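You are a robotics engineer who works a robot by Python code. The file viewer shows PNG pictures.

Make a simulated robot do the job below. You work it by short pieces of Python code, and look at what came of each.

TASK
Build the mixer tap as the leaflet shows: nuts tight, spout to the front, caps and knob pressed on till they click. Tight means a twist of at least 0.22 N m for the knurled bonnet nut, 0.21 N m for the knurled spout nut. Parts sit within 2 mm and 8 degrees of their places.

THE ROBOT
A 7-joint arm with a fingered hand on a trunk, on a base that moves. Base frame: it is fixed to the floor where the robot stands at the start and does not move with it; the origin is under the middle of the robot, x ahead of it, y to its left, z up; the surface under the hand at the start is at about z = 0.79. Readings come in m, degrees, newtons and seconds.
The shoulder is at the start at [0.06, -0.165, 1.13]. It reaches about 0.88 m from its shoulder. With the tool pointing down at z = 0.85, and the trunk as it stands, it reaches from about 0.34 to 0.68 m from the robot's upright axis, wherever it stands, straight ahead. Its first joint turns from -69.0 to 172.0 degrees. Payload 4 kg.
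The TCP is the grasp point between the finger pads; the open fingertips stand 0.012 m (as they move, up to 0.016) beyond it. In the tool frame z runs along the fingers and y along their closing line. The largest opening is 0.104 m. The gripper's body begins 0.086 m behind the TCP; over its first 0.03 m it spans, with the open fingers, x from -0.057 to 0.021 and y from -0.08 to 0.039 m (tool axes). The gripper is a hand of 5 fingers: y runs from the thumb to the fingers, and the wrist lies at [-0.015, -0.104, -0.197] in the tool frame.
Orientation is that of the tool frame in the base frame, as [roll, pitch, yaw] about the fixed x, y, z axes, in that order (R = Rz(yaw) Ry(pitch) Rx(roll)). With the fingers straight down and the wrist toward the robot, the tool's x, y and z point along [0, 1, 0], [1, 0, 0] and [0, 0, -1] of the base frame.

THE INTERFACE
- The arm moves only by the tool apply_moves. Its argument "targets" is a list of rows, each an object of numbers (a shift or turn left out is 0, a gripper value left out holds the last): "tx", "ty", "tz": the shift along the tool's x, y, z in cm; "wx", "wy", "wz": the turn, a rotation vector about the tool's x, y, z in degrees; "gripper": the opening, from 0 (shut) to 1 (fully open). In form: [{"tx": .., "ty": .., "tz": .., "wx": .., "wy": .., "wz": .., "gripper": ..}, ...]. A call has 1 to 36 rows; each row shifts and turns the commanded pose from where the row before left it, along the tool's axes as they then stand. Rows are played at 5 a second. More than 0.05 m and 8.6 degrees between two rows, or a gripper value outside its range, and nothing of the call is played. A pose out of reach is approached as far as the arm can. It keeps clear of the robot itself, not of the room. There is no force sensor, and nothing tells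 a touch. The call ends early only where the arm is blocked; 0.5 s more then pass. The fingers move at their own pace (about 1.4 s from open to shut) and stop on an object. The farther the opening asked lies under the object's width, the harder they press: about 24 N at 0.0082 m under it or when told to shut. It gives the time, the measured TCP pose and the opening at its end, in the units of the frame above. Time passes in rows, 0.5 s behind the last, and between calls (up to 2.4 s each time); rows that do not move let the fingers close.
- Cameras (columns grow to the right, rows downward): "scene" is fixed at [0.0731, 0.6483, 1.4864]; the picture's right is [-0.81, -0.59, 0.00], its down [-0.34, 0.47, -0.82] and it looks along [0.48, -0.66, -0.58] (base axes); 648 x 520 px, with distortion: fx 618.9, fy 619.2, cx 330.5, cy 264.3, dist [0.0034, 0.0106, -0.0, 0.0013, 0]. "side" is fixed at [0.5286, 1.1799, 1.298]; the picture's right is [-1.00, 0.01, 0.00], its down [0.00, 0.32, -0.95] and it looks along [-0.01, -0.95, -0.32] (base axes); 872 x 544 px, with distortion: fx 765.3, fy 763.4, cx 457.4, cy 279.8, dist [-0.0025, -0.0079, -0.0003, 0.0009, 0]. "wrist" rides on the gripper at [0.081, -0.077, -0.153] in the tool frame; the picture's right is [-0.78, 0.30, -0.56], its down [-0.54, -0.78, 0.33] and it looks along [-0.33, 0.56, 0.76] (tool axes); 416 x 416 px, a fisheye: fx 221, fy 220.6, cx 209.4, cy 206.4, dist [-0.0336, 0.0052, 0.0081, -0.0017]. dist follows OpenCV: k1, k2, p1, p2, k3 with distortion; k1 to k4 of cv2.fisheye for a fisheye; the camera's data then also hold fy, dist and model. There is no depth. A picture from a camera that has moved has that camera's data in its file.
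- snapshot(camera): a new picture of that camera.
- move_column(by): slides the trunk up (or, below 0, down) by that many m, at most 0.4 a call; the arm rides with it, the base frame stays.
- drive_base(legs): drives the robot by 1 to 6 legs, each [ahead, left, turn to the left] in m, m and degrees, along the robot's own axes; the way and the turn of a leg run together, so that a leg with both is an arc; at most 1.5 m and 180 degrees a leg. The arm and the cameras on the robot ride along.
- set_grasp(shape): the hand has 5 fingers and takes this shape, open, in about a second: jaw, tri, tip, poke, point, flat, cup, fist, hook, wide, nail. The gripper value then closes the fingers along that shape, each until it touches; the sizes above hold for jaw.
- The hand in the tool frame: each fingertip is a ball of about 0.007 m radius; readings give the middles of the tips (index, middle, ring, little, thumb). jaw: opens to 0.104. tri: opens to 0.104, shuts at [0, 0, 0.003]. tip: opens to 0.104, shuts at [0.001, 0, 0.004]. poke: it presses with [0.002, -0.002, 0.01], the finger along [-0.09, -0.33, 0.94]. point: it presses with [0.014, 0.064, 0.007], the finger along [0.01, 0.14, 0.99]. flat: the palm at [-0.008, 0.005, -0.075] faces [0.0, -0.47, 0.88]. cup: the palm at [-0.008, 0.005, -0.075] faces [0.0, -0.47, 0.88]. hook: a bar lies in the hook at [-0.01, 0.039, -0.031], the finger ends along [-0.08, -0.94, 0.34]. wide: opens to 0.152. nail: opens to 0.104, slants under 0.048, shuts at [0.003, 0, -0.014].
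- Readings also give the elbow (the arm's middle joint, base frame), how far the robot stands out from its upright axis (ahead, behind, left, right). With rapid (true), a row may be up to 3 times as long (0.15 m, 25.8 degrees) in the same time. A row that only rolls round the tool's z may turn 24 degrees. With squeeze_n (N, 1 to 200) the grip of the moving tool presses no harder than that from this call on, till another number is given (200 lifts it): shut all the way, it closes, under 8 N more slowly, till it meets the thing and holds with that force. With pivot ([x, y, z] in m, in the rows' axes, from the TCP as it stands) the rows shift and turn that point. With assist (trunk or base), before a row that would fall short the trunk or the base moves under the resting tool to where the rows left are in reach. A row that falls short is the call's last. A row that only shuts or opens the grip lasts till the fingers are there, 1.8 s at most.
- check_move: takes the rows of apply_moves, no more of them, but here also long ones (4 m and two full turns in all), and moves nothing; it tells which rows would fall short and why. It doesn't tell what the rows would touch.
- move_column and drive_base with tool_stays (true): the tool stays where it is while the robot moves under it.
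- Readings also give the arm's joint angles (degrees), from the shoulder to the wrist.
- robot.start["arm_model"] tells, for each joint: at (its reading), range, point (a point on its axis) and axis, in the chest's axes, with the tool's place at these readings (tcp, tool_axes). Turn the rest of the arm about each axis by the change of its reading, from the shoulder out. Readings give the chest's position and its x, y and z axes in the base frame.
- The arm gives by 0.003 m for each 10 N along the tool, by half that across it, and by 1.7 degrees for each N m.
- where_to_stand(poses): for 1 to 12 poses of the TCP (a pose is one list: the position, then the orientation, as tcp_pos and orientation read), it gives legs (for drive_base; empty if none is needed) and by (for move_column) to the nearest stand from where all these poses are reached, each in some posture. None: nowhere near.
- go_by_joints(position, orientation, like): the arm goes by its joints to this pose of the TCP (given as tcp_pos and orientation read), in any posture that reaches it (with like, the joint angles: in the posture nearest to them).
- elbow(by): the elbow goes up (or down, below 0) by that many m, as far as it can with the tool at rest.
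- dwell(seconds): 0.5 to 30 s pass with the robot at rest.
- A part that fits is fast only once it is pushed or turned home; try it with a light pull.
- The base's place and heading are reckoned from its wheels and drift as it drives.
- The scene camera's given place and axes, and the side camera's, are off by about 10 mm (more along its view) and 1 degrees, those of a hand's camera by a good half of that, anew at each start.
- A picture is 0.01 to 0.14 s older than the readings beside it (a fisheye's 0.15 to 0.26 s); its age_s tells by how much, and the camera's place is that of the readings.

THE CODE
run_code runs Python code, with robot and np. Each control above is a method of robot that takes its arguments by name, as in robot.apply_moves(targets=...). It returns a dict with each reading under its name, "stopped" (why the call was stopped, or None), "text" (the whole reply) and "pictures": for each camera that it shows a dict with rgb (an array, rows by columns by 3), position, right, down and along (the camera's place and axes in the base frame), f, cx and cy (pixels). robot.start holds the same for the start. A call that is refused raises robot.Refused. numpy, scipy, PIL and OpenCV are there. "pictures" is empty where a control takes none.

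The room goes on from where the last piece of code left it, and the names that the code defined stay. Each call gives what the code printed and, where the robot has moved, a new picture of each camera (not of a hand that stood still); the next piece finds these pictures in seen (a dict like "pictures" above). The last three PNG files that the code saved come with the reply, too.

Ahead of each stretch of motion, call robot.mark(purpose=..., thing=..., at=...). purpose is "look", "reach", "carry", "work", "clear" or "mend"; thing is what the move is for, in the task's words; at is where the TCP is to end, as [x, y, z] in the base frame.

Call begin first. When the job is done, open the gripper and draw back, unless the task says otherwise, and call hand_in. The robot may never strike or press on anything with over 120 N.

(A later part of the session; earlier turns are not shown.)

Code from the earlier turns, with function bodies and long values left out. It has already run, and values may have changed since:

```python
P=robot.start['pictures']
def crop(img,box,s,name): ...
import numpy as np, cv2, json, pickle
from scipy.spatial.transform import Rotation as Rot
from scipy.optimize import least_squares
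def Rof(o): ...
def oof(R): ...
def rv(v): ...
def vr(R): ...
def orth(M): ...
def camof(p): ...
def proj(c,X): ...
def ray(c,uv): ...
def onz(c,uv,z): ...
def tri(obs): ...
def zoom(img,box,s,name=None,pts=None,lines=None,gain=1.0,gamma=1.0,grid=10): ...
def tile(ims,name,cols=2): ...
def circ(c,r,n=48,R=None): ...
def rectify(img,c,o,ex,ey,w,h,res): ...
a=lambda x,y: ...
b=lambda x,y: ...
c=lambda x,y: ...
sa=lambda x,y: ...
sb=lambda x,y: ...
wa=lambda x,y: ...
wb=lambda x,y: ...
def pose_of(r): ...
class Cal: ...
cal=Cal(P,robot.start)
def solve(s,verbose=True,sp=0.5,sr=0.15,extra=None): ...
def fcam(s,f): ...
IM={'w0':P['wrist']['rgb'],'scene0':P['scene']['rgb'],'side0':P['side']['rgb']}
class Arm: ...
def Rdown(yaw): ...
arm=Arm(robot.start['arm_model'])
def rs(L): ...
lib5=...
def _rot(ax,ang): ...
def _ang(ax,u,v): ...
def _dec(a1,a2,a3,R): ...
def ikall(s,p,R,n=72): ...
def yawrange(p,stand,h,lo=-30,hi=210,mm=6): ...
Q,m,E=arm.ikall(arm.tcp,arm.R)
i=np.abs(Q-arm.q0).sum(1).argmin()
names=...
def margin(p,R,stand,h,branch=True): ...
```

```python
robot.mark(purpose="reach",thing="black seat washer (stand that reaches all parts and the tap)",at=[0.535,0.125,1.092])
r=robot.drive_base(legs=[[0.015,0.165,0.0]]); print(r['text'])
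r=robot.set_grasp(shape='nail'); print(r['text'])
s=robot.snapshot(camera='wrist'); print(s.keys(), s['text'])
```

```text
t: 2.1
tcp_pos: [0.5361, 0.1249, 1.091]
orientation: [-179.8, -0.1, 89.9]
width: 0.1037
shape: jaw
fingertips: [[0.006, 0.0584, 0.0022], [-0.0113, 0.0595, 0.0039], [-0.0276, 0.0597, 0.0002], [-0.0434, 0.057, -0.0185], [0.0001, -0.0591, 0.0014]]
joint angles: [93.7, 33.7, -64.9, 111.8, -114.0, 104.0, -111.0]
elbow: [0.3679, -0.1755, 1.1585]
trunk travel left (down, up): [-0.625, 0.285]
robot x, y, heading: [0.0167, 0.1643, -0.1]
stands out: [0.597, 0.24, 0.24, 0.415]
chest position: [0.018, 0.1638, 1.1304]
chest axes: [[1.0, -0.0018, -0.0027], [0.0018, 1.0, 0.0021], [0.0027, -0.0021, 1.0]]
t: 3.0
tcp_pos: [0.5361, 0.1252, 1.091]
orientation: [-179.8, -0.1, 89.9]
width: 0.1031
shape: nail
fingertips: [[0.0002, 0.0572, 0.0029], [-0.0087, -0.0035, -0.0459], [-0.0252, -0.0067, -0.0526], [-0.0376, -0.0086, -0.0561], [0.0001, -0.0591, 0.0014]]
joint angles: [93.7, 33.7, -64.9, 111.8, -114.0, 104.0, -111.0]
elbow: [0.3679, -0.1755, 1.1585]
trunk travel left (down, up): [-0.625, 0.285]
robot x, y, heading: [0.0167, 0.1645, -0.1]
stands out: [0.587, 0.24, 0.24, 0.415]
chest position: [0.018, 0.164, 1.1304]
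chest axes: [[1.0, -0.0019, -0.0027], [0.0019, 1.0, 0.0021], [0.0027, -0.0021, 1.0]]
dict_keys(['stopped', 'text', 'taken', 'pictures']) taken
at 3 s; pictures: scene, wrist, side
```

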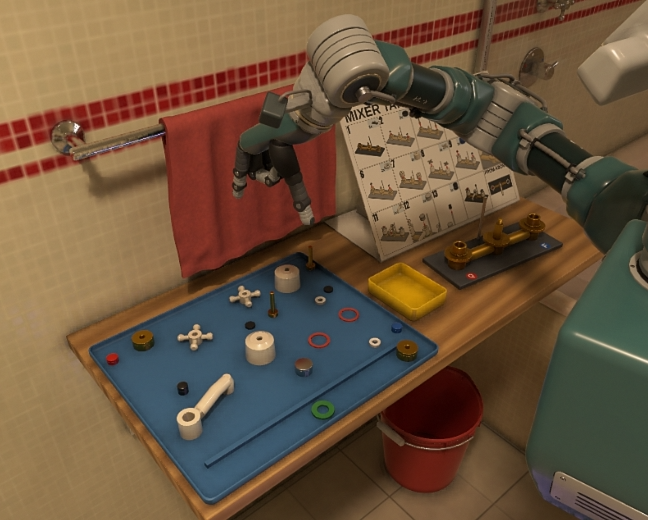

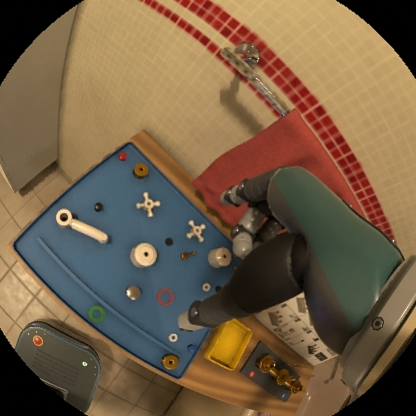

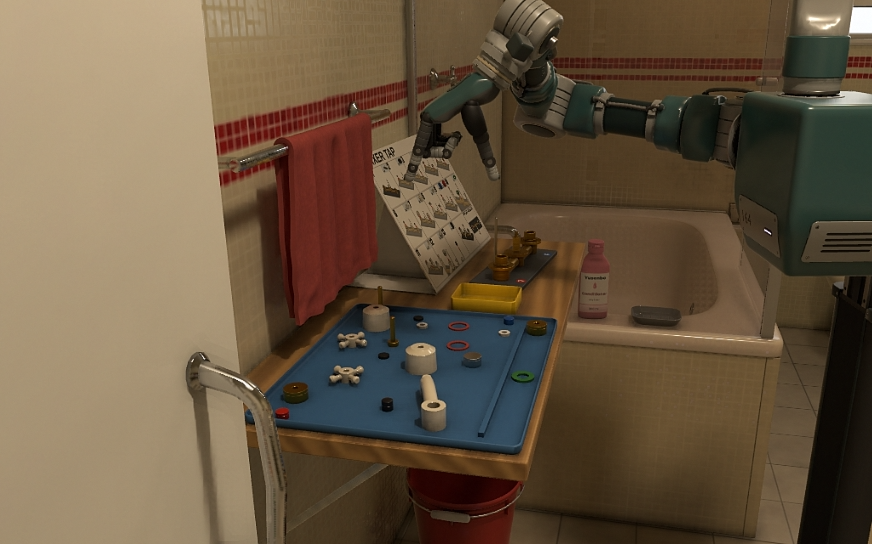

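```python
lib6=r'''
from scipy.ndimage import map_coordinates, gaussian_filter1d
def samp(img,pts):
    p=np.asarray(pts,np.float32); sh=p.shape[:-1]
    o=cv2.remap(img.astype(np.float32),p[...,0].reshape(sh[0],-1),p[...,1].reshape(sh[0],-1),cv2.INTER_CUBIC,borderMode=cv2.BORDER_REPLICATE)
    return o.reshape(sh+(3,))
def edges(img,uv,nrm,search=2.0,w=None,pol=0,minq=4):
    t=np.arange(-search-1.0,search+1.01,0.125)
    tg=np.stack([-nrm[:,1],nrm[:,0]],1)
    pr=sum(samp(img,uv[:,None,:]+o*tg[:,None,:]+t[None,:,None]*nrm[:,None,:]) for o in(-.5,0,.5))/3
    g=gaussian_filter1d(pr,3.5,axis=1,order=1)*8
    if w is None and pol==0: m=np.linalg.norm(g,axis=2)
    else:
        w=np.array([.577,.577,.577]) if w is None else np.array(w)/np.linalg.norm(w)
        m=g@w; m=np.abs(m) if pol==0 else m*pol
    pk=(m[:,1:-1]>m[:,:-2])&(m[:,1:-1]>=m[:,2:])&(np.abs(t[1:-1])<=search)
    sc=np.where(pk,m[:,1:-1]*np.exp(-0.5*(t[1:-1]/search)**2),-1); i=sc.argmax(1)+1; k=np.arange(len(uv))
    a,b,c=m[k,i-1],m[k,i],m[k,i+1]; d=t[i]+0.125*0.5*(a-c)/np.where(np.abs(a-2*b+c)<1e-9,1,a-2*b+c)
    ok=(sc.max(1)>0)&(b>minq)&(uv>2).all(1)&(uv[:,0]<img.shape[1]-3)&(uv[:,1]<img.shape[0]-3)
    return d,b,ok
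def arcpts(cam,c,r,a0=0,a1=360,R=None,step=1.0):
    # angles from the side that faces the camera, anticlockwise from above
    R=np.eye(3) if R is None else R; c=np.asarray(c,float)
    v=R.T@(cam['pos']-c); az=np.arctan2(v[1],v[0])
    n=max(5,int(np.radians(a1-a0)*r/np.linalg.norm(v)*cam['fx']/step))
    return az+np.radians(np.linspace(a0,a1,n,endpoint=(a1-a0<360)))
def curve(cam,e,c,R,ang=None):
    # e: dict(r,z,a=(a0,a1)) circle; or dict(r,z=(z0,z1),side=+-1) outline of a cylinder
    c=np.asarray(c,float)
    if 'side' in e:
        z0,z1=e['z']; v=R.T@(cam['pos']-c); az=np.arctan2(v[1],v[0])+e['side']*np.arccos(min(1,e['r']/np.hypot(v[0],v[1])))
        if ang is None:
            L=np.linalg.norm(proj(cam,c+R@[0,0,z0])-proj(cam,c+R@[0,0,z1])); ang=np.linspace(0,1,max(3,int(L)))
        z=z0+(z1-z0)*ang; n=np.array([np.cos(az),np.sin(az),0]); X=c+(e['r']*n+z[:,None]*[0,0,1])@R.T
        T=np.tile(R[:,2],(len(X),1)); N=np.tile(R@n,(len(X),1))
    else:
        if ang is None: ang=arcpts(cam,c+R@[0,0,e['z']],e['r'],*e.get('a',(0,360)),R=R)
        n=np.stack([np.cos(ang),np.sin(ang),0*ang],1); X=c+(e['r']*n+[0,0,e['z']])@R.T
        T=np.stack([-n[:,1],n[:,0],0*ang],1)@R.T; N=n@R.T
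    uv=proj(cam,X); tg=proj(cam,X+1e-5*T)-uv; tg/=np.linalg.norm(tg,axis=1)[:,None]
    nr=np.stack([tg[:,1],-tg[:,0]],1); sg=np.sign(((proj(cam,X+1e-5*N)-uv)*nr).sum(1)); nr*=sg[:,None]
    return uv,nr,ang
def fitm(views,model,x0,prior=None,searches=(2.5,1.5,1.0),scale=0.3,verbose=False):
    # views: list of (img,cam[,mask]); model(x,i)->(centre,R,[edge dicts]); x in mm or degrees
    x=np.array(x0,float); x0=x.copy()
    for se in searches:
        D=[]
        for i,v in enumerate(views):
            c,R,E=model(x,i)
            for j,e in enumerate(E):
                uv,nr,ang=curve(v[1],e,e.get('c',c),R); d,q,ok=edges(v[0],uv,nr,min(se,e.get('s',9)),e.get('w'),e.get('pol',0),e.get('q',4))
                if len(v)>2 and v[2] is not None: ok&=v[2](uv)
                if ok.sum(): D.append((i,j,ang[ok],(uv+d[:,None]*nr)[ok],np.clip(q[ok]/15,0.3,1)*e.get('wt',1)))
        def res(x,raw=False):
            r=[];M={}
            for i,j,ang,p,w in D:
                if i not in M: M[i]=model(x,i)
                c,R,E=M[i]; uv,nr,_=curve(views[i][1],E[j],E[j].get('c',c),R,ang); r.append(((p-uv)*nr).sum(1)*(1 if raw else w))
            if raw: return r
            if prior is not None: r.append(0.3*(x-x0)/np.array(prior,float))
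            return np.concatenate(r)
        o=least_squares(res,x,loss='cauchy',f_scale=scale,diff_step=None,x_scale=1.0); x=o.x
    rr=res(x,True); al=np.concatenate(rr); sd=np.sqrt(np.diag(np.linalg.pinv(o.jac.T@o.jac)))*0.4
    info=dict(rms=1.48*np.median(np.abs(al)),n=len(al),sd=sd,D=D,per=[(d[0],d[1],len(r),round(float(np.median(r)),2)) for d,r in zip(D,rr)])
    return x,info
def showm(views,model,x,name=None,info=None,half=30,s=8,gamma=0.8,cols=2,gain=1.0,both=False):
    ims=[]
    for i,v in enumerate(views):
        c,R,E=model(np.array(x,float),i); L=[curve(v[1],e,e.get('c',c),R)[0] for e in E]; A=np.concatenate(L); m=(A.min(0)+A.max(0))/2
        box=(m[0]-half,m[1]-half,m[0]+half,m[1]+half); box=[int(round(b)) for b in box]
        if both: ims.append(zoom(v[0],box,s,gamma=gamma,gain=gain))
        ims.append(zoom(v[0],box,s,lines=L,gamma=gamma,gain=gain))
    if name: tile(ims,name,min(cols,len(ims)))
    return ims
I3=np.eye(3)
'''
open('lib6.py','w').write(lib6); exec(lib6)
LAST=r
p1,R1=pose_of(r); w=camof(s['pictures']['wrist'])
print(R1.T@(w['pos']-p1), vr(R1.T@w['R']@cal.wR.T))
w=camof(seen['wrist']);print(R1.T@(w['pos']-p1), vr(R1.T@w['R']@cal.wR.T))
cal.frames['w1']=(p1,R1); IM['w1']=s['pictures']['wrist']['rgb']; IM['scene1']=seen['scene']['rgb']; IM['side1']=seen['side']['rgb']
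print(np.abs(IM['w1'].astype(int)-seen['wrist']['rgb']).mean(), np.abs(IM['scene1'][250:500,80:400].astype(int)-IM['scene0'][250:500,80:400]).mean())
zoom(IM['w1'],(40,140,320,416),4,'a.png',pts=[proj(cal.cam('w1'),X) for X in cal.pts.values()])
ims=[zoom(IM['scene1'],(215,150,335,240),7),zoom(IM['side1'],(390,110,510,200),7)]
tile(ims,'b.png',1)
```

```text
[ 0.0808 -0.0781 -0.1537] [-0.0405  0.0017 -0.0723]
[ 0.0808 -0.0781 -0.1537] [-0.0405  0.0017 -0.0723]
10.880560820389546 3.33605
at 3 s; pictures: a.png, b.png
```

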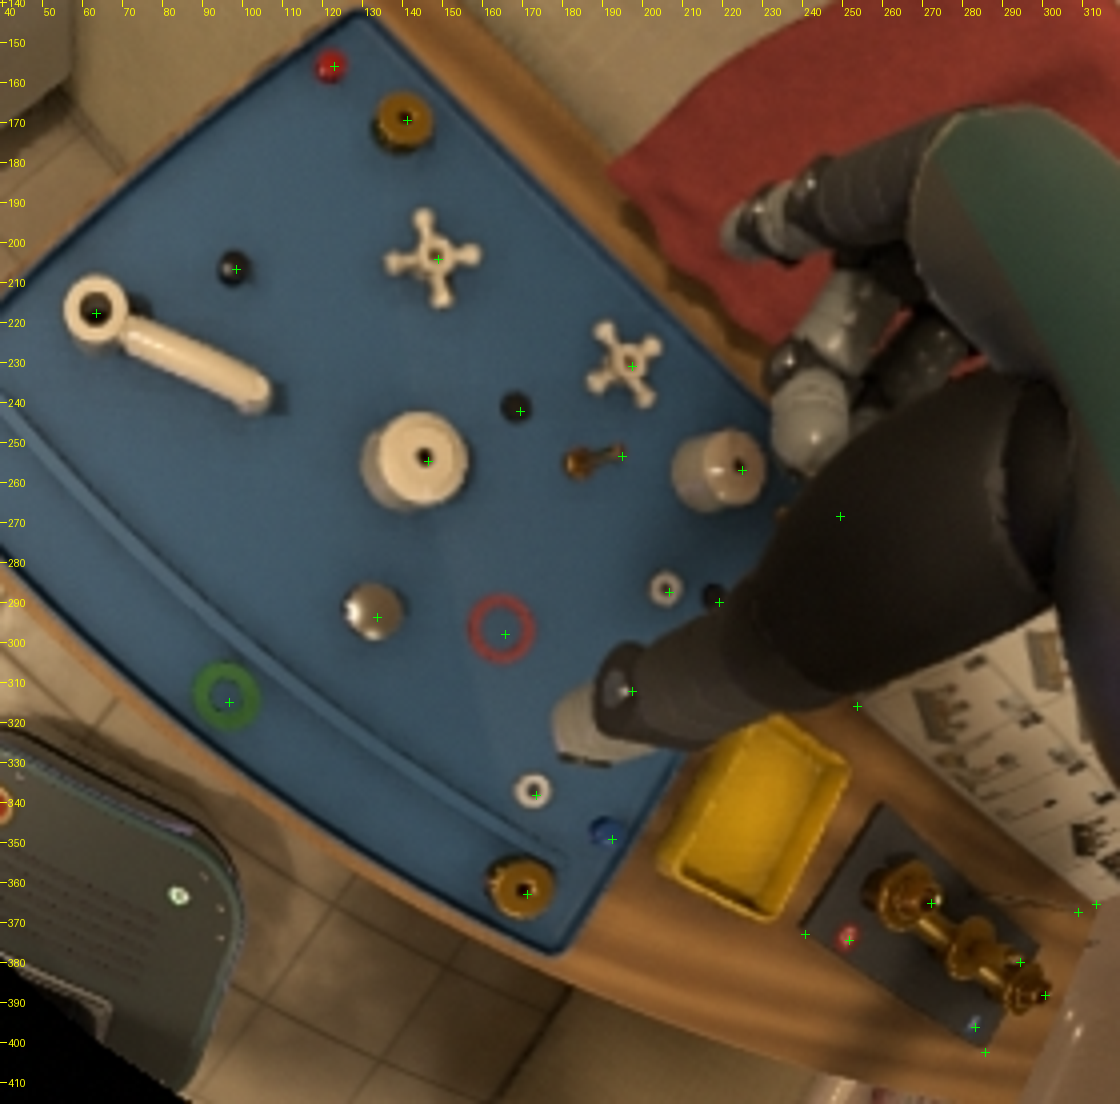

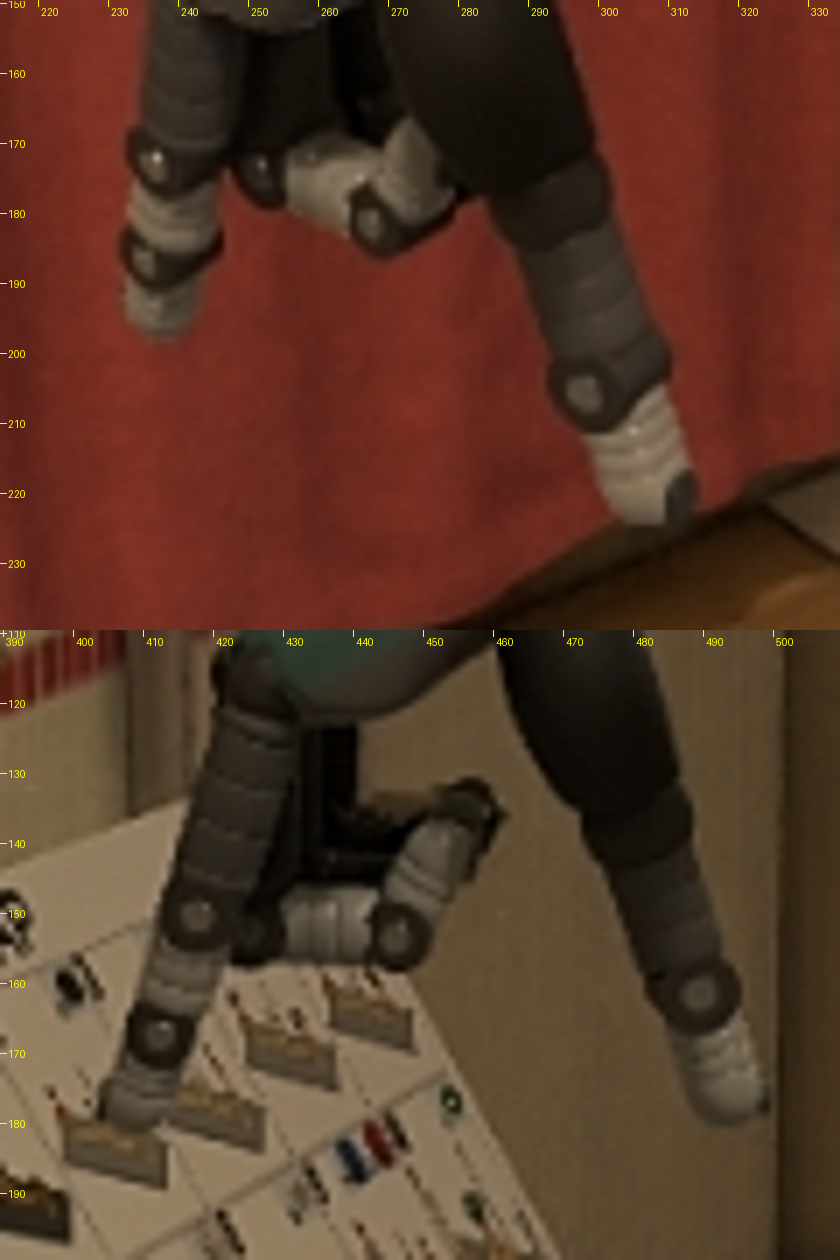

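```python
src=open('lib3.py').read().replace("r.append(dp[f]/[sp,sp,sp,sr,sr,sr])","r.append(dp[f]/np.array(s.fs.get(f,[sp,sp,sp,sr,sr,sr])))")
open('lib3.py','w').write(src); exec(src)
cal.fs={'w0':[3,3,.7,.15,.15,.5]}
RAW={'w0':dict(r=robot.start,cam=camof(P['wrist'])),'w1':dict(r=r,cam=camof(s['pictures']['wrist']))}
# feature: list of (radius mm, edge options) all in the plane of the top face
FE={'discA':[(7.5,{})],'discB':[(7.5,{})],'ringA':[(16.5,{}),(12.5,{})],'ringB':[(16.5,{}),(12.5,{})],'green':[(15.5,{}),(7.5,{})],
    'washA':[(9,{}),(3.7,{})],'washB':[(9,{}),(3.7,{})],'shroudA':[(4,{})],'shroudB':[(4,{})],'spout':[(8,{}),(15,{})],'crossA':[(4,{})],'crossB':[(4,{})]}
def ring_model(z,rs_,h=0):
    def m(x,i):
        c=np.array([x[0],x[1],z*1e3])*1e-3
        if len(rs_)==1 and rs_[0][0]<5: return c,I3,[dict(r=x[2]*1e-3,z=0)]
        E=[dict(r=x[2]*1e-3,z=0)]
        if len(rs_)>1: E.append(dict(r=x[3]*1e-3,z=0))
        return c,I3,E
    return m
ims=[]
for n in ['shroudA','spout','washA','green','ringA','discA']:
    for f,im in (('w0','w0'),('w1','w1'),('scene','scene0'),('side','side0')):
        u=proj(cal.cam(f),cal.pts[n]); ims.append(zoom(IM[im],(round(u[0])-20,round(u[1])-14,round(u[0])+20,round(u[1])+14),8,grid=0,gamma=.8))
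tile(ims,'a.png',4)
```

```text
at 3 s; pictures: a.png
```

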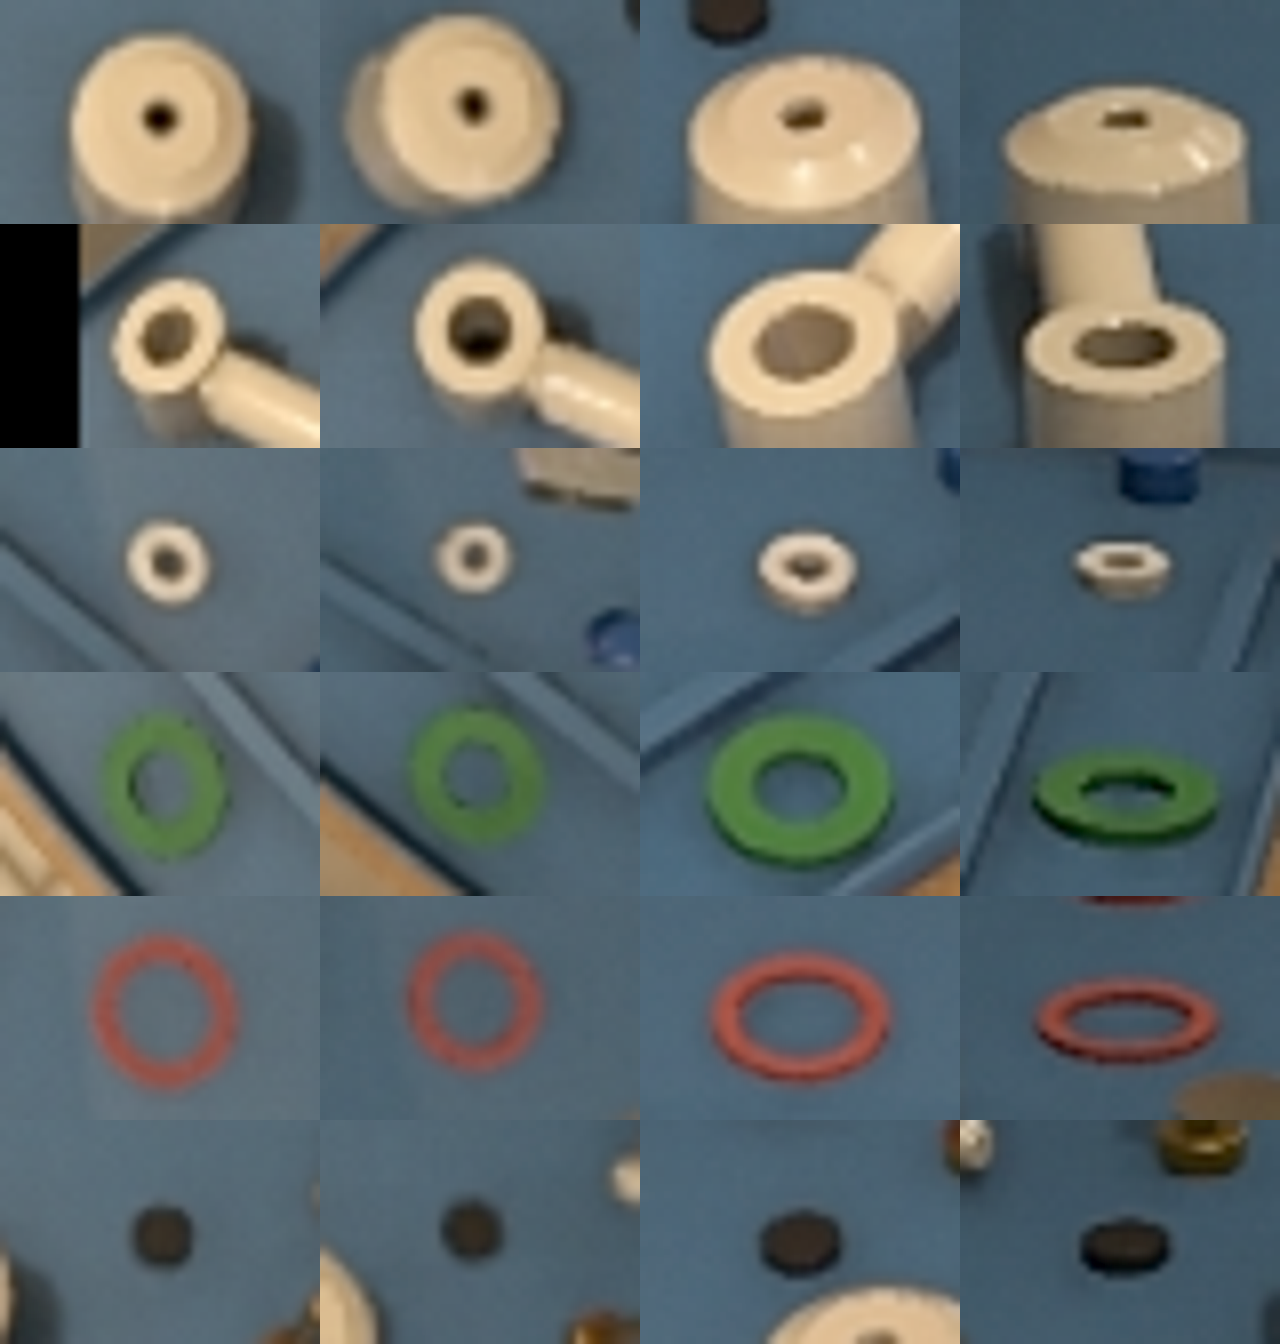

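```python
lib7=r'''
RED=(1,0,-.3); GRN=(0,1,-.2); BLU=(-.5,.2,1); YEL=(1,.3,-.6)
def sil(r,h,z=0,**k): return [dict(r=r,z=z,a=(100,260),**k),dict(r=r,z=z-h,a=(-80,80),**k)]+([dict(r=r,z=(z-h*.85,z-h*.15),side=s,**k) for s in(1,-1)] if h>0.006 else [])
FEAT={
 'disc':([7.5],lambda p:sil(p[0],.004,pol=1)),
 'ring':([17,12.7],lambda p:[dict(r=p[0],z=0,w=RED,pol=-1),dict(r=p[1],z=0,w=RED,pol=1)]),
 'green':([16,8.3],lambda p:[dict(r=p[0],z=0,w=GRN,pol=-1),dict(r=p[1],z=0,w=GRN,pol=1)]),
 'wash':([9,4],lambda p:[dict(r=p[0],z=0,pol=-1),dict(r=p[1],z=0,pol=1)]),
 'shroud':([4.2],lambda p:[dict(r=p[0],z=0,pol=1)]),
 'cross':([4.2],lambda p:[dict(r=p[0],z=0,pol=1)]),
 'spout':([8.3,16],lambda p:[dict(r=p[0],z=0,pol=1),dict(r=p[1],z=0,pol=-1)]),
 'nut':([16],lambda p:[dict(r=p[0],z=0,w=RED,pol=-1)]),
}
def kind(n): return n[:-1] if n[-1] in 'ABLR' and n[:-1] in FEAT else n
def find(img,cam,n,X,mask=None,searches=(3,1.5,1.0),fixr=False):
    r0,fn=FEAT[kind(n)]
    m=lambda x,i:(np.array([x[0]*1e-3,x[1]*1e-3,X[2]]),I3,fn(np.array(x[2:])*1e-3))
    x,inf=fitm([(img,cam,mask)],m,[X[0]*1e3,X[1]*1e3]+list(r0),prior=[50,50]+[.02 if fixr else .5]*len(r0),searches=searches)
    return np.array([x[0]*1e-3,x[1]*1e-3,X[2]]),x,inf,m
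def addobs(f,im,names,sg=0.15,show=None,off=(0,0,0),searches=(3,1.5,1.0),s=6):
    cam=cal.cam(f); ims=[]; out={}
    for n in names:
        try: X,x,inf,m=find(IM[im],cam,n,cal.pts[n]+np.array(off),searches=searches)
        except Exception as e: print(n,'failed',e); continue
        cal.obs=[o for o in cal.obs if not(o[0]==f and o[1]==n)]; cal.obs.append((f,n,tuple(proj(cam,X)),sg))
        out[n]=(((X-cal.pts[n])[:2]*1e3).round(1).tolist(),x[2:].round(2).tolist(),round(inf['rms'],2))
        if show: ims+=showm([(IM[im],cam)],m,x,half=24,s=s)
    print(f,out)
    if show: tile(ims,show,4)
'''
open('lib7.py','w').write(lib7); exec(lib7)
N=['discA','discB','ringA','ringB','green','washA','washB','shroudA','shroudB','spout','crossA','crossB','nutA','nutB']
addobs('w0','w0',N); addobs('scene','scene0',N,show='a.png'); addobs('side','side0',N,sg=.2)
addobs('w1','w1',[n for n in N if n not in('discB','ringB')],show='b.png')
t1=np.array(r['fingertips'])
cal.tobs+=[('scene','w1',t1[0],(237.5,193),.8),('scene','w1',t1[4],(306.3,218.7),.8),('side','w1',t1[0],(409.8,176),.8),('side','w1',t1[4],(493.2,174.7),.8),('wrist','w1',t1[0],(227,197.7),1)]
cal.solve(2)
for n,X in cal.pts.items(): print(n,X,cal.sd[n].round(1))
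```

```text
w0 {'discA': ([0.2, 0.1], [8.43], np.float64(0.15)), 'discB': ([0.0, -0.3], [8.81], np.float64(0.16)), 'ringA': ([-0.1, -0.0], [18.72, 12.43], np.float64(0.07)), 'ringB': ([-0.1, -0.2], [18.72, 12.32], np.float64(0.07)), 'green': ([-0.4, 0.4], [15.94, 9.17], np.float64(0.24)), 'washA': ([-0.3, -0.2], [9.4, 4.15], np.float64(0.1)), 'washB': ([-0.0, -0.3], [9.52, 3.84], np.float64(0.21)), 'shroudA': ([-0.2, -0.1], [4.02], np.float64(0.09)), 'shroudB': ([0.2, -0.0], [3.97], np.float64(0.16)), 'spout': ([0.3, 0.1], [8.2, 16.0], np.float64(0.11)), 'crossA': ([0.1, -0.3], [4.11], np.float64(0.14)), 'crossB': ([0.2, -0.1], [4.08], np.float64(0.06)), 'nutA': ([-0.3, -0.3], [17.26], np.float64(0.12)), 'nutB': ([-0.4, -0.6], [17.23], np.float64(0.18))}
scene {'discA': ([0.1, -0.1], [8.52], np.float64(0.1)), 'discB': ([-0.4, 0.0], [8.43], np.float64(0.05)), 'ringA': ([-0.3, 0.5], [18.13, 12.94], np.float64(0.11)), 'ringB': ([-0.5, 0.3], [18.19, 12.83], np.float64(0.14)), 'green': ([-0.2, 0.3], [16.67, 8.64], np.float64(0.15)), 'washA': ([-0.3, 0.1], [9.5, 4.29], np.float64(0.09)), 'washB': ([-0.6, 0.5], [9.46, 3.89], np.float64(0.1)), 'shroudA': ([-0.5, 0.3], [4.28], np.float64(0.1)), 'shroudB': ([-1.1, 1.2], [3.91], np.float64(0.18)), 'spout': ([0.2, -0.1], [8.49, 15.98], np.float64(0.12)), 'crossA': ([-0.4, 0.2], [4.49], np.float64(0.08)), 'crossB': ([-0.1, 0.1], [4.17], np.float64(0.05)), 'nutA': ([-0.4, 0.2], [16.97], np.float64(0.17)), 'nutB': ([-0.8, 0.4], [17.19], np.float64(0.13))}
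side {'discA': ([-0.0, -0.5], [8.62], np.float64(0.09)), 'discB': ([0.2, -0.2], [8.39], np.float64(0.06)), 'ringA': ([0.0, 1.5], [18.04, 12.61], np.float64(0.28)), 'ringB': ([-0.1, 0.4], [18.14, 12.62], np.float64(0.34)), 'green': ([-0.3, 1.3], [16.5, 8.51], np.float64(0.18)), 'washA': ([-0.3, 0.5], [9.36, 4.16], np.float64(0.13)), 'washB': ([-0.0, 1.4], [9.48, 4.14], np.float64(0.16)), 'shroudA': ([-0.2, 0.7], [4.22], np.float64(0.13)), 'shroudB': ([-0.1, 1.9], [4.22], np.float64(0.15)), 'spout': ([0.0, 1.0], [8.15, 16.03], np.float64(0.1)), 'crossA': ([-0.2, 2.1], [3.96], np.float64(0.11)), 'crossB': ([0.4, 0.8], [4.08], np.float64(0.05)), 'nutA': ([-0.5, 1.2], [18.11], np.float64(0.33)), 'nutB': ([0.5, 2.5], [17.79], np.float64(0.21))}
w1 {'discA': ([1.4, 2.6], [8.5], np.float64(0.15)), 'ringA': ([1.9, 2.8], [18.65, 12.13], np.float64(0.09)), 'green': ([2.0, 2.4], [16.34, 8.97], np.float64(0.2)), 'washA': ([1.9, 2.8], [9.44, 3.9], np.float64(0.07)), 'washB': ([1.2, 3.0], [9.58, 3.53], np.float64(0.11)), 'shroudA': ([1.2, 2.7], [3.92], np.float64(0.23)), 'shroudB': ([1.7, 3.3], [3.79], np.float64(0.08)), 'spout': ([1.6, 1.6], [8.3, 15.82], np.float64(0.1)), 'crossA': ([1.0, 2.4], [4.04], np.float64(0.15)), 'crossB': ([1.4, 2.3], [4.06], np.float64(0.14)), 'nutA': ([0.3, 2.0], [17.07], np.float64(0.16)), 'nutB': ([2.2, 3.3], [17.04], np.float64(0.19))}
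cost 25.600860245005073 n 136
scene [-8.27  1.84  1.88 -0.55  0.27 -0.01] +- [3.82 3.9  4.21 0.25 0.3  0.27]
side [  5.9   -0.67 -11.06  -0.35  -0.04   0.39] +- [5.25 5.17 5.06 0.25 0.3  0.27]
wrist [-0.07  6.73  6.26  0.15  0.06  0.08] +- [1.03 1.15 1.03 0.3  0.26 0.27]
  w0 [ 1.86  2.17 -0.63 -0.04 -0.01 -0.02]
  w1 [-0.04 -0.06  0.33  0.02  0.02 -0.01]
scene rms 0.19 []
side rms 0.17 []
w0 rms 0.21 []
w1 rms 0.07 []
tip scene w0 [0.3 0. ]
tip scene w0 [-0.4 -0.2]
tip side w0 [ 0.5 -0.2]
tip side w0 [0.5 0.3]
tip wrist w0 [ 0.7 -0.9]
tip wrist w0 [-0.8 -0.6]
tip wrist w0 [-1.1  0.2]
tip wrist w0 [ 0.1 -0.4]
tip scene w1 [ 0.2 -0.3]
tip scene w1 [-0.1 -0.6]
tip side w1 [-0.4  0.6]
tip side w1 [-0.   0.4]
tip wrist w1 [0.6 1.3]
C [ 0.3976 -0.2734  0.8028] [2.8 2.9 2.6]
F [ 0.3233 -0.4595  0.8029] [3.6 4.  3.3]
bluecap [ 0.4363 -0.0645  0.8033] [2.1 2.2 2. ]
crossA [0.6907 0.1558 0.8074] [1.7 1.6 2. ]
crossB [0.6987 0.0263 0.8076] [1.8 1.8 2. ]
discA [0.6431 0.0745 0.7965] [1.7 1.6 1.9]
discB [ 0.5951 -0.0866  0.797 ] [2. 2. 2.]
green [0.4312 0.152  0.7962] [1.8 1.7 1.8]
knob [0.6236 0.2459 0.805 ] [1.8 1.7 2. ]
lfBL [ 0.5661 -0.224   0.7939] [2.8 4.  3.3]
lfBR [ 0.4418 -0.6248  0.7959] [4.4 8.5 5.1]
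nutA [0.7538 0.2119 0.8083] [1.9 1.8 2.2]
nutB [ 0.3922 -0.0234  0.8097] [2.  1.9 1.8]
plFL [ 0.3993 -0.2268  0.8055] [3.  5.5 3.7]
plFR [ 0.2971 -0.4848  0.8039] [4.  7.8 4.7]
post [ 0.3983 -0.3785  0.876 ] [3.  3.6 2.8]
redcap [0.7616 0.2671 0.8009] [2.1 2.  2.4]
ringA [0.5261 0.0343 0.7954] [1.8 1.7 1.8]
ringB [ 0.5238 -0.0494  0.7958] [1.9 1.8 1.9]
rod [ 0.4411 -0.3979  0.902 ] [2.9 3.5 2.7]
seatL [ 0.4368 -0.2874  0.8514] [2.6 2.9 2.5]
seatR [ 0.3625 -0.4733  0.8514] [3.5 4.1 3.2]
shroudA [0.5826 0.1167 0.8277] [1.5 1.4 1.7]
shroudB [ 0.6658 -0.0541  0.8279] [1.9 1.9 1.9]
snut [0.504  0.104  0.8072] [1.7 1.8 1.8]
spout [0.5595 0.2917 0.8216] [1.7 1.6 1.9]
stemA [0.631  0.0284 0.8427] [1.6 1.7 1.8]
stemB [ 0.6647 -0.1242  0.8423] [2.1 2.2 2.1]
washA [ 0.4476 -0.0146  0.7978] [1.9 1.8 1.8]
washB [ 0.587  -0.0508  0.7974] [1.9 1.9 1.9]
at 3 s; pictures: a.png, b.png
```

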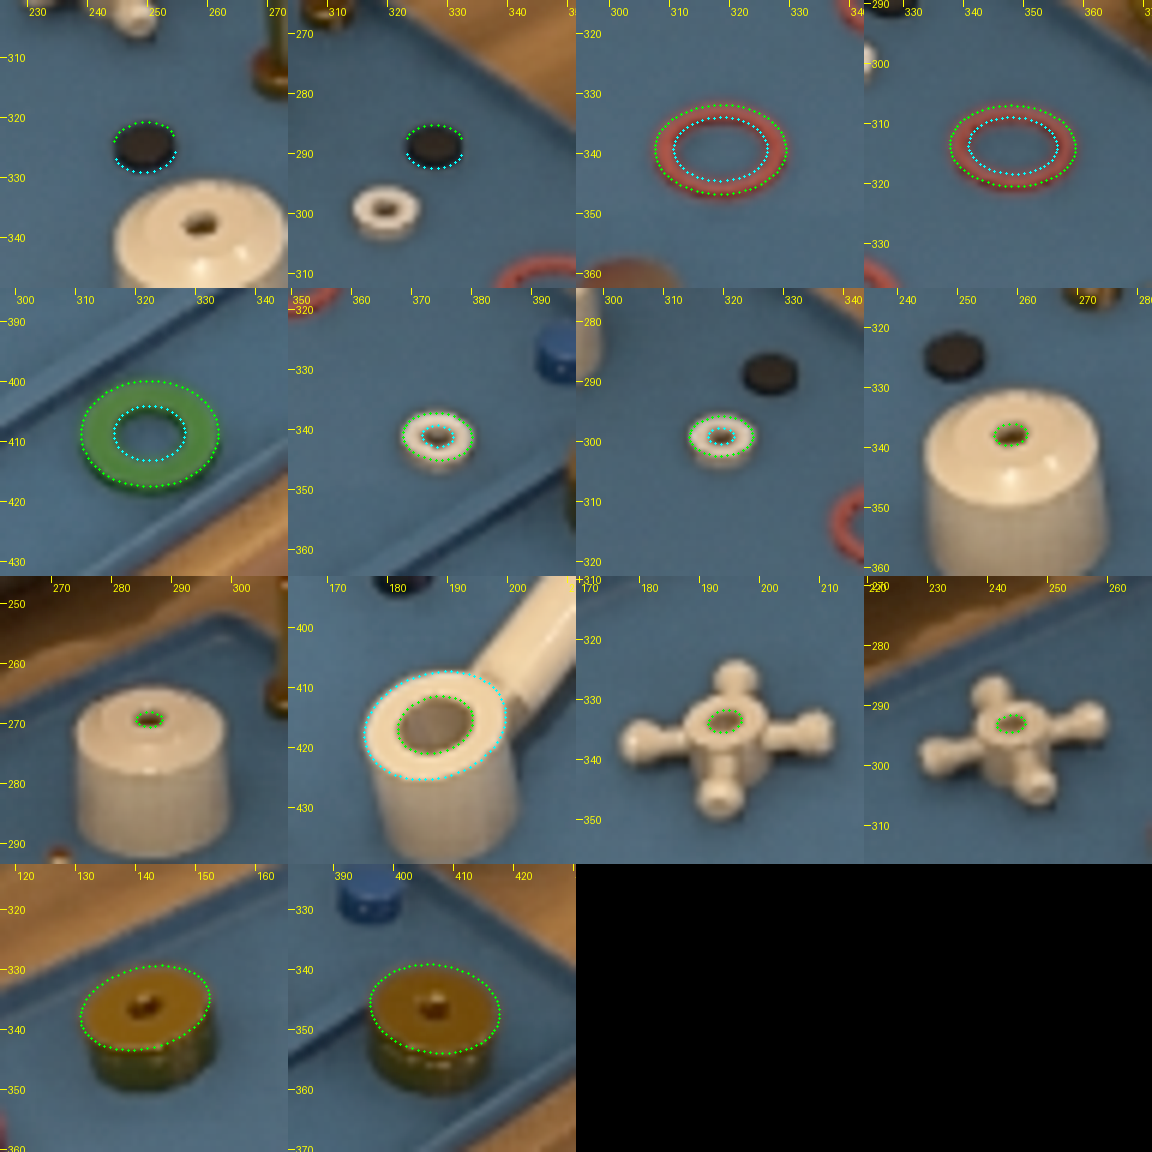

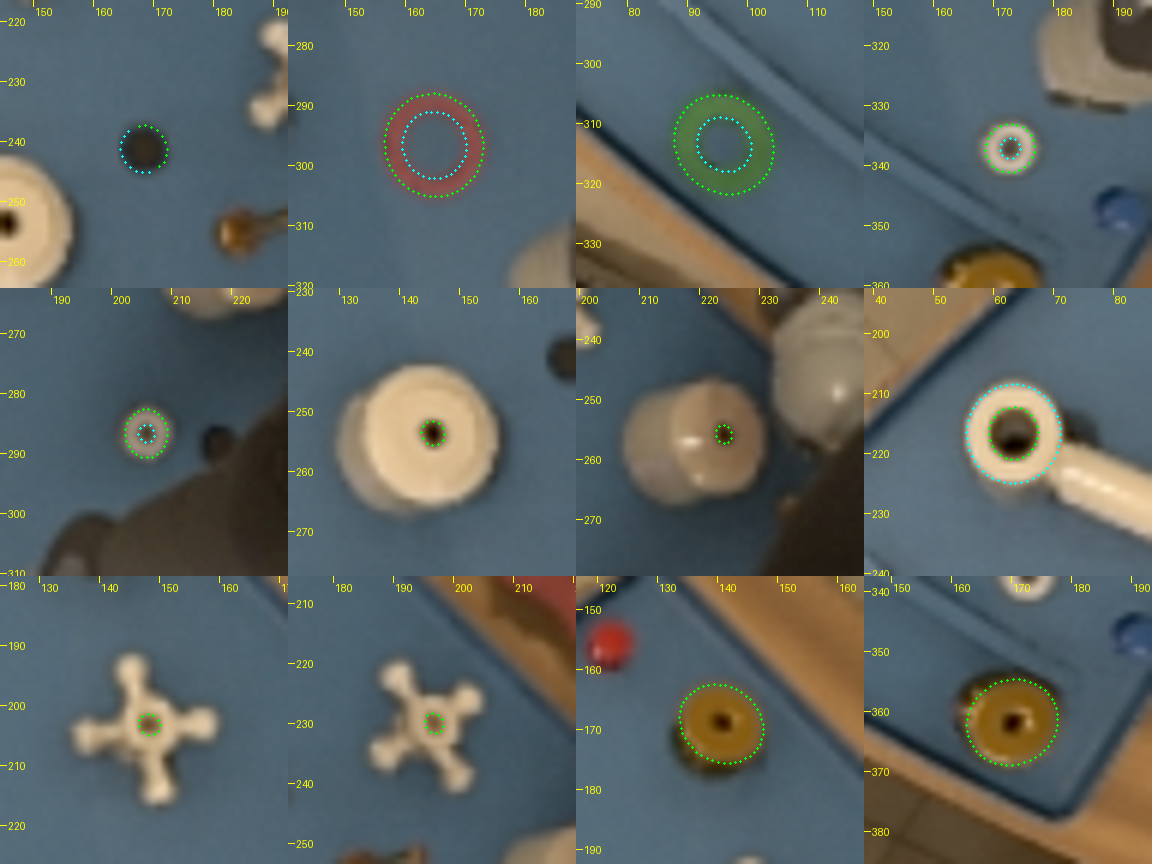

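```python
lib8=r'''
from scipy.spatial.transform import Slerp
class St: pass
def plan(p,R,g,W,v=0.04,w=7.0,blend=0.04,acc=0.014,vend=None):
    # W: list of (pos,R or None,grip or None); returns poses of the rows
    Ps=[np.array(p,float)];Rs=[R];Gs=[g]
    for q in W:
        Ps.append(np.array(q[0],float)); Rs.append(Rs[-1] if len(q)<2 or q[1] is None else q[1]); Gs.append(Gs[-1] if len(q)<3 or q[2] is None else q[2])
    k=v/w; L=[max(1e-6,np.hypot(np.linalg.norm(Ps[i+1]-Ps[i]),k*np.linalg.norm(vr(Rs[i].T@Rs[i+1])))) for i in range(len(W))]
    S=np.concatenate([[0],np.cumsum(L)]); sl=Slerp(S,Rot.from_matrix(np.array(Rs))); Pa=np.array(Ps)
    def lin(s): 
        s=min(max(s,0),S[-1]); return np.array([np.interp(s,S,Pa[:,j]) for j in range(3)]),sl(s).as_matrix(),float(np.interp(s,S,Gs))
    def at(s):
        for i in range(1,len(S)-1):
            b=min(blend,L[i-1]*.5,L[i]*.5)
            if abs(s-S[i])<b:
                u=(s-S[i]+b)/(2*b); A=lin(S[i]-b+u*b); B=lin(S[i]+u*b)
                return A[0]*(1-u)+B[0]*u,A[1]@rv(u*vr(A[1].T@B[1])),A[2]*(1-u)+B[2]*u
        return lin(s)
    for n in range(1,400):
        i=np.arange(n); sp=np.minimum(v,np.minimum((i+.6)*acc,(n-i-.4)*acc*(1 if vend is None else vend)))
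        if sp.sum()>=S[-1]: break
    ss=np.cumsum(sp)*S[-1]/sp.sum()
    return [at(s) for s in ss]
def torows(p,R,poses):
    rows=[]
    for q,Rq,g in poses:
        t=R.T@(q-p)*100; w=vr(R.T@Rq)
        rows.append(dict(tx=float(t[0]),ty=float(t[1]),tz=float(t[2]),wx=float(w[0]),wy=float(w[1]),wz=float(w[2]),gripper=float(np.clip(g,0,1)))); p,R=q,Rq
    return rows
def brief(r):
    p,R=pose_of(r); e=(p-S.p)*1e3
    return f"t {r['t']} tcp {r['tcp_pos']} {r['orientation']} err {e.round(1)} {vr(R@S.R.T).round(1)} w {r['width']} q {r['joint angles']} chest {r['chest position'][2]} stop {r['stopped']}"
def play(poses,check=False,quiet=False,**k):
    rows=torows(S.p,S.R,poses); r=None
    if check:
        c=robot.check_move(targets=rows[:36]); print('check:',c['text']); return c
    for i in range(0,len(rows),36):
        r=robot.apply_moves(targets=rows[i:i+36],**k); S.r=r
        S.p,S.R,S.g=poses[min(i+36,len(rows))-1]
        S.log.append(dict(cmd=(S.p.copy(),S.R.copy(),S.g),r={a:b for a,b in r.items() if a!='pictures'},cam=camof(r['pictures']['wrist']) if 'wrist' in r.get('pictures',{}) else None))
        first=r['text'].split('\n')
        odd=[l for l in first if l.split(':')[0] not in('t','tcp_pos','orientation','width','shape','fingertips','joint angles','elbow','trunk travel left (down, up)','robot x, y, heading','stands out','chest position','chest axes')]
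        if not quiet or odd or r['stopped']: print(len(rows),'rows',brief(r),odd)
        if r['stopped']: raise RuntimeError('stopped: '+str(r['stopped']))
    return r
def go(W,check=False,quiet=False,sq=None,**k):
    kw={} if sq is None else dict(squeeze_n=sq)
    return play(plan(S.p,S.R,S.g,W,**k),check,quiet,**kw)
def grip(g,sq=None,n=1,quiet=False):
    kw={} if sq is None else dict(squeeze_n=sq)
    return play([(S.p,S.R,g)]*n,False,quiet,**kw)
def mark(purpose,thing,at): robot.mark(purpose=purpose,thing=thing,at=[float(round(v,4)) for v in at])
def snap(name,fixed=False):
    s=robot.snapshot(camera='wrist')['pictures']['wrist']; IM[name]=s['rgb']; r=S.r
    RAW[name]=dict(r={a:b for a,b in r.items() if a!='pictures'},cam=camof(s),cmd=(S.p.copy(),S.R.copy(),S.g))
    c=RAW[name]['cam']; R=c['R']@cal.wR.T; p=c['pos']-R@cal.wp; pr,Rr=pose_of(r)
    print(name,'cam-derived minus cmd',((p-S.p)*1e3).round(2),vr(R@S.R.T).round(2),' reading minus cmd',((pr-S.p)*1e3).round(2),vr(Rr@S.R.T).round(2))
    cal.frames[name]=((p+pr)/2,R)
    if fixed:
        for k in('scene','side'): IM[k+name]=robot.snapshot(camera=k)['pictures'][k]['rgb']
'''
open('lib8.py','w').write(lib8); exec(lib8)
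S=St(); S.p,S.R=pose_of(LAST); S.g=1.0; S.r=LAST; S.log=[]
cal.wp=np.array([0.0807,-0.0774,-0.1529]); cal.x['wrist'][:3]+=[-0.1,0.6,0.9]
def level(X):
    return [(X[a+'A'][2]-X[a+'B'][2])/0.00015 for a in('disc','ring','wash','shroud','cross','nut') if a+'A' in X and a+'B' in X]+[(X['seatL'][2]-X['seatR'][2])/0.0005]
cal.solve(1,extra=level); print({n:cal.pts[n] for n in('discB','discA','seatL','seatR')})
tgt=cal.pts['discB']+[0,0,0.055]
Wp=[(tgt+[-0.01,0.02,0.08],Rdown(62),0.4),(tgt,Rdown(55),0.27)]
c_=go(Wp,check=True)
```

```text
cost 26.597290701511916 n 143
scene [-9.2   0.91  1.86 -0.44  0.13 -0.01] +- [3.34 3.59 2.5  0.09 0.09 0.27]
side [ 5.29 -1.33 -8.79 -0.23 -0.19  0.39] +- [5.04 5.06 2.04 0.08 0.08 0.27]
wrist [-0.49  6.94  7.2   0.02  0.17  0.07] +- [0.89 0.92 0.89 0.16 0.15 0.27]
  w0 [ 1.88  2.2  -0.84 -0.03 -0.02 -0.03]
  w1 [-0.04 -0.06  0.41  0.02  0.   -0.01]
scene rms 0.19 []
side rms 0.17 []
w0 rms 0.21 []
w1 rms 0.07 []
{'discB': array([ 0.5958, -0.0861,  0.7968]), 'discA': array([0.6438, 0.0751, 0.7968]), 'seatL': array([ 0.4375, -0.2872,  0.8502]), 'seatR': array([ 0.3631, -0.4724,  0.8501])}
check: every row is in reach
fingertips at the last pose, as now bent (base frame): [[0.643, -0.119, 0.851], [0.586, -0.091, 0.9], [0.574, -0.102, 0.906], [0.566, -0.111, 0.91], [0.546, -0.052, 0.852]]
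at 3 s; pictures: scene, wrist, side
```

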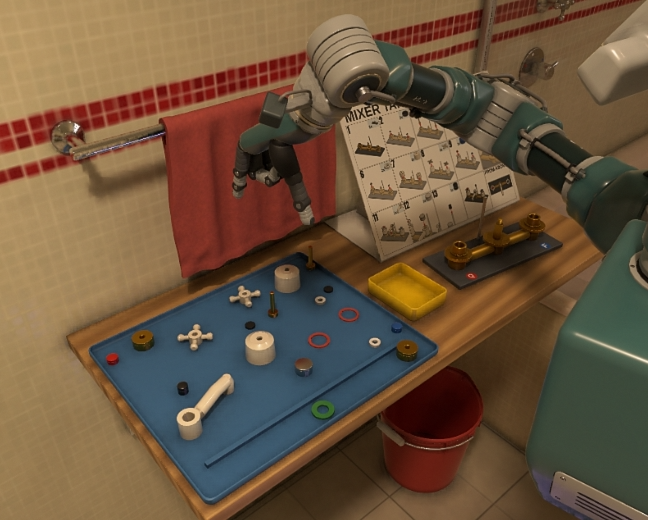

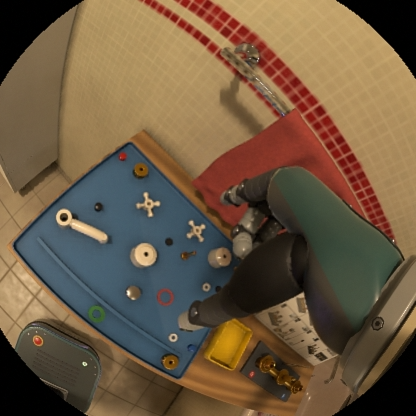

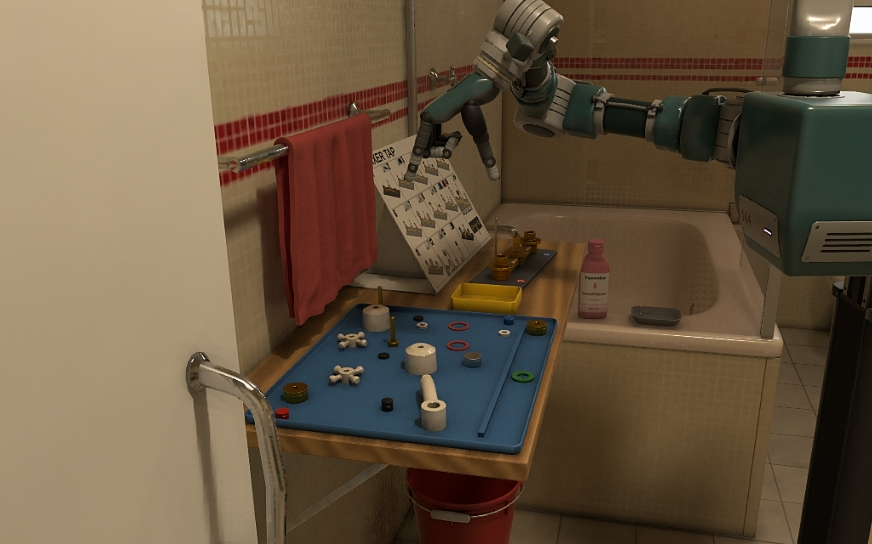

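```python
mark('reach','black seat washer',tgt)
r=go(Wp); print(r['fingertips'])
snap('w2',True)
zoom(IM['w2'],(60,100,360,416),4,'a.png',pts=[proj(cal.cam('w2'),X) for X in cal.pts.values()],gamma=.8)
tp=pose_of(r)[0]+np.array(r['fingertips'])@pose_of(r)[1].T
tile([zoom(IM['scenew2'],(280,200,380,300),7,pts=proj(cal.cam('scene'),tp),gamma=.8),zoom(IM['sidew2'],(370,235,470,335),7,pts=proj(cal.cam('side'),tp),gamma=.8)],'b.png')
```

```text
13 rows t 6.7 tcp [0.5967, -0.0865, 0.8548] [179.8, 0.0, 55.2] err [ 0.9 -0.4  3. ] [-0.1 -0.2  0.2] w 0.0286 q [70.4, 54.7, -77.9, 105.2, -139.1, 85.7, -94.0] chest 1.1309 stop None ["joints allow a turn about the tool's z of: [290.0, -60.0]"]
[[0.002, 0.0223, -0.0145], [-0.0091, -0.0035, -0.047], [-0.0252, -0.0069, -0.0545], [-0.0359, -0.0079, -0.0619], [0.0016, -0.0218, -0.0155]]
w2 cam-derived minus cmd [ 1.59 -0.57  3.55] [0.05 0.09 0.18]  reading minus cmd [ 0.87 -0.44  2.97] [-0.11 -0.16  0.2 ]
at 7 s; pictures: scene, wrist, side, a.png, b.png
```

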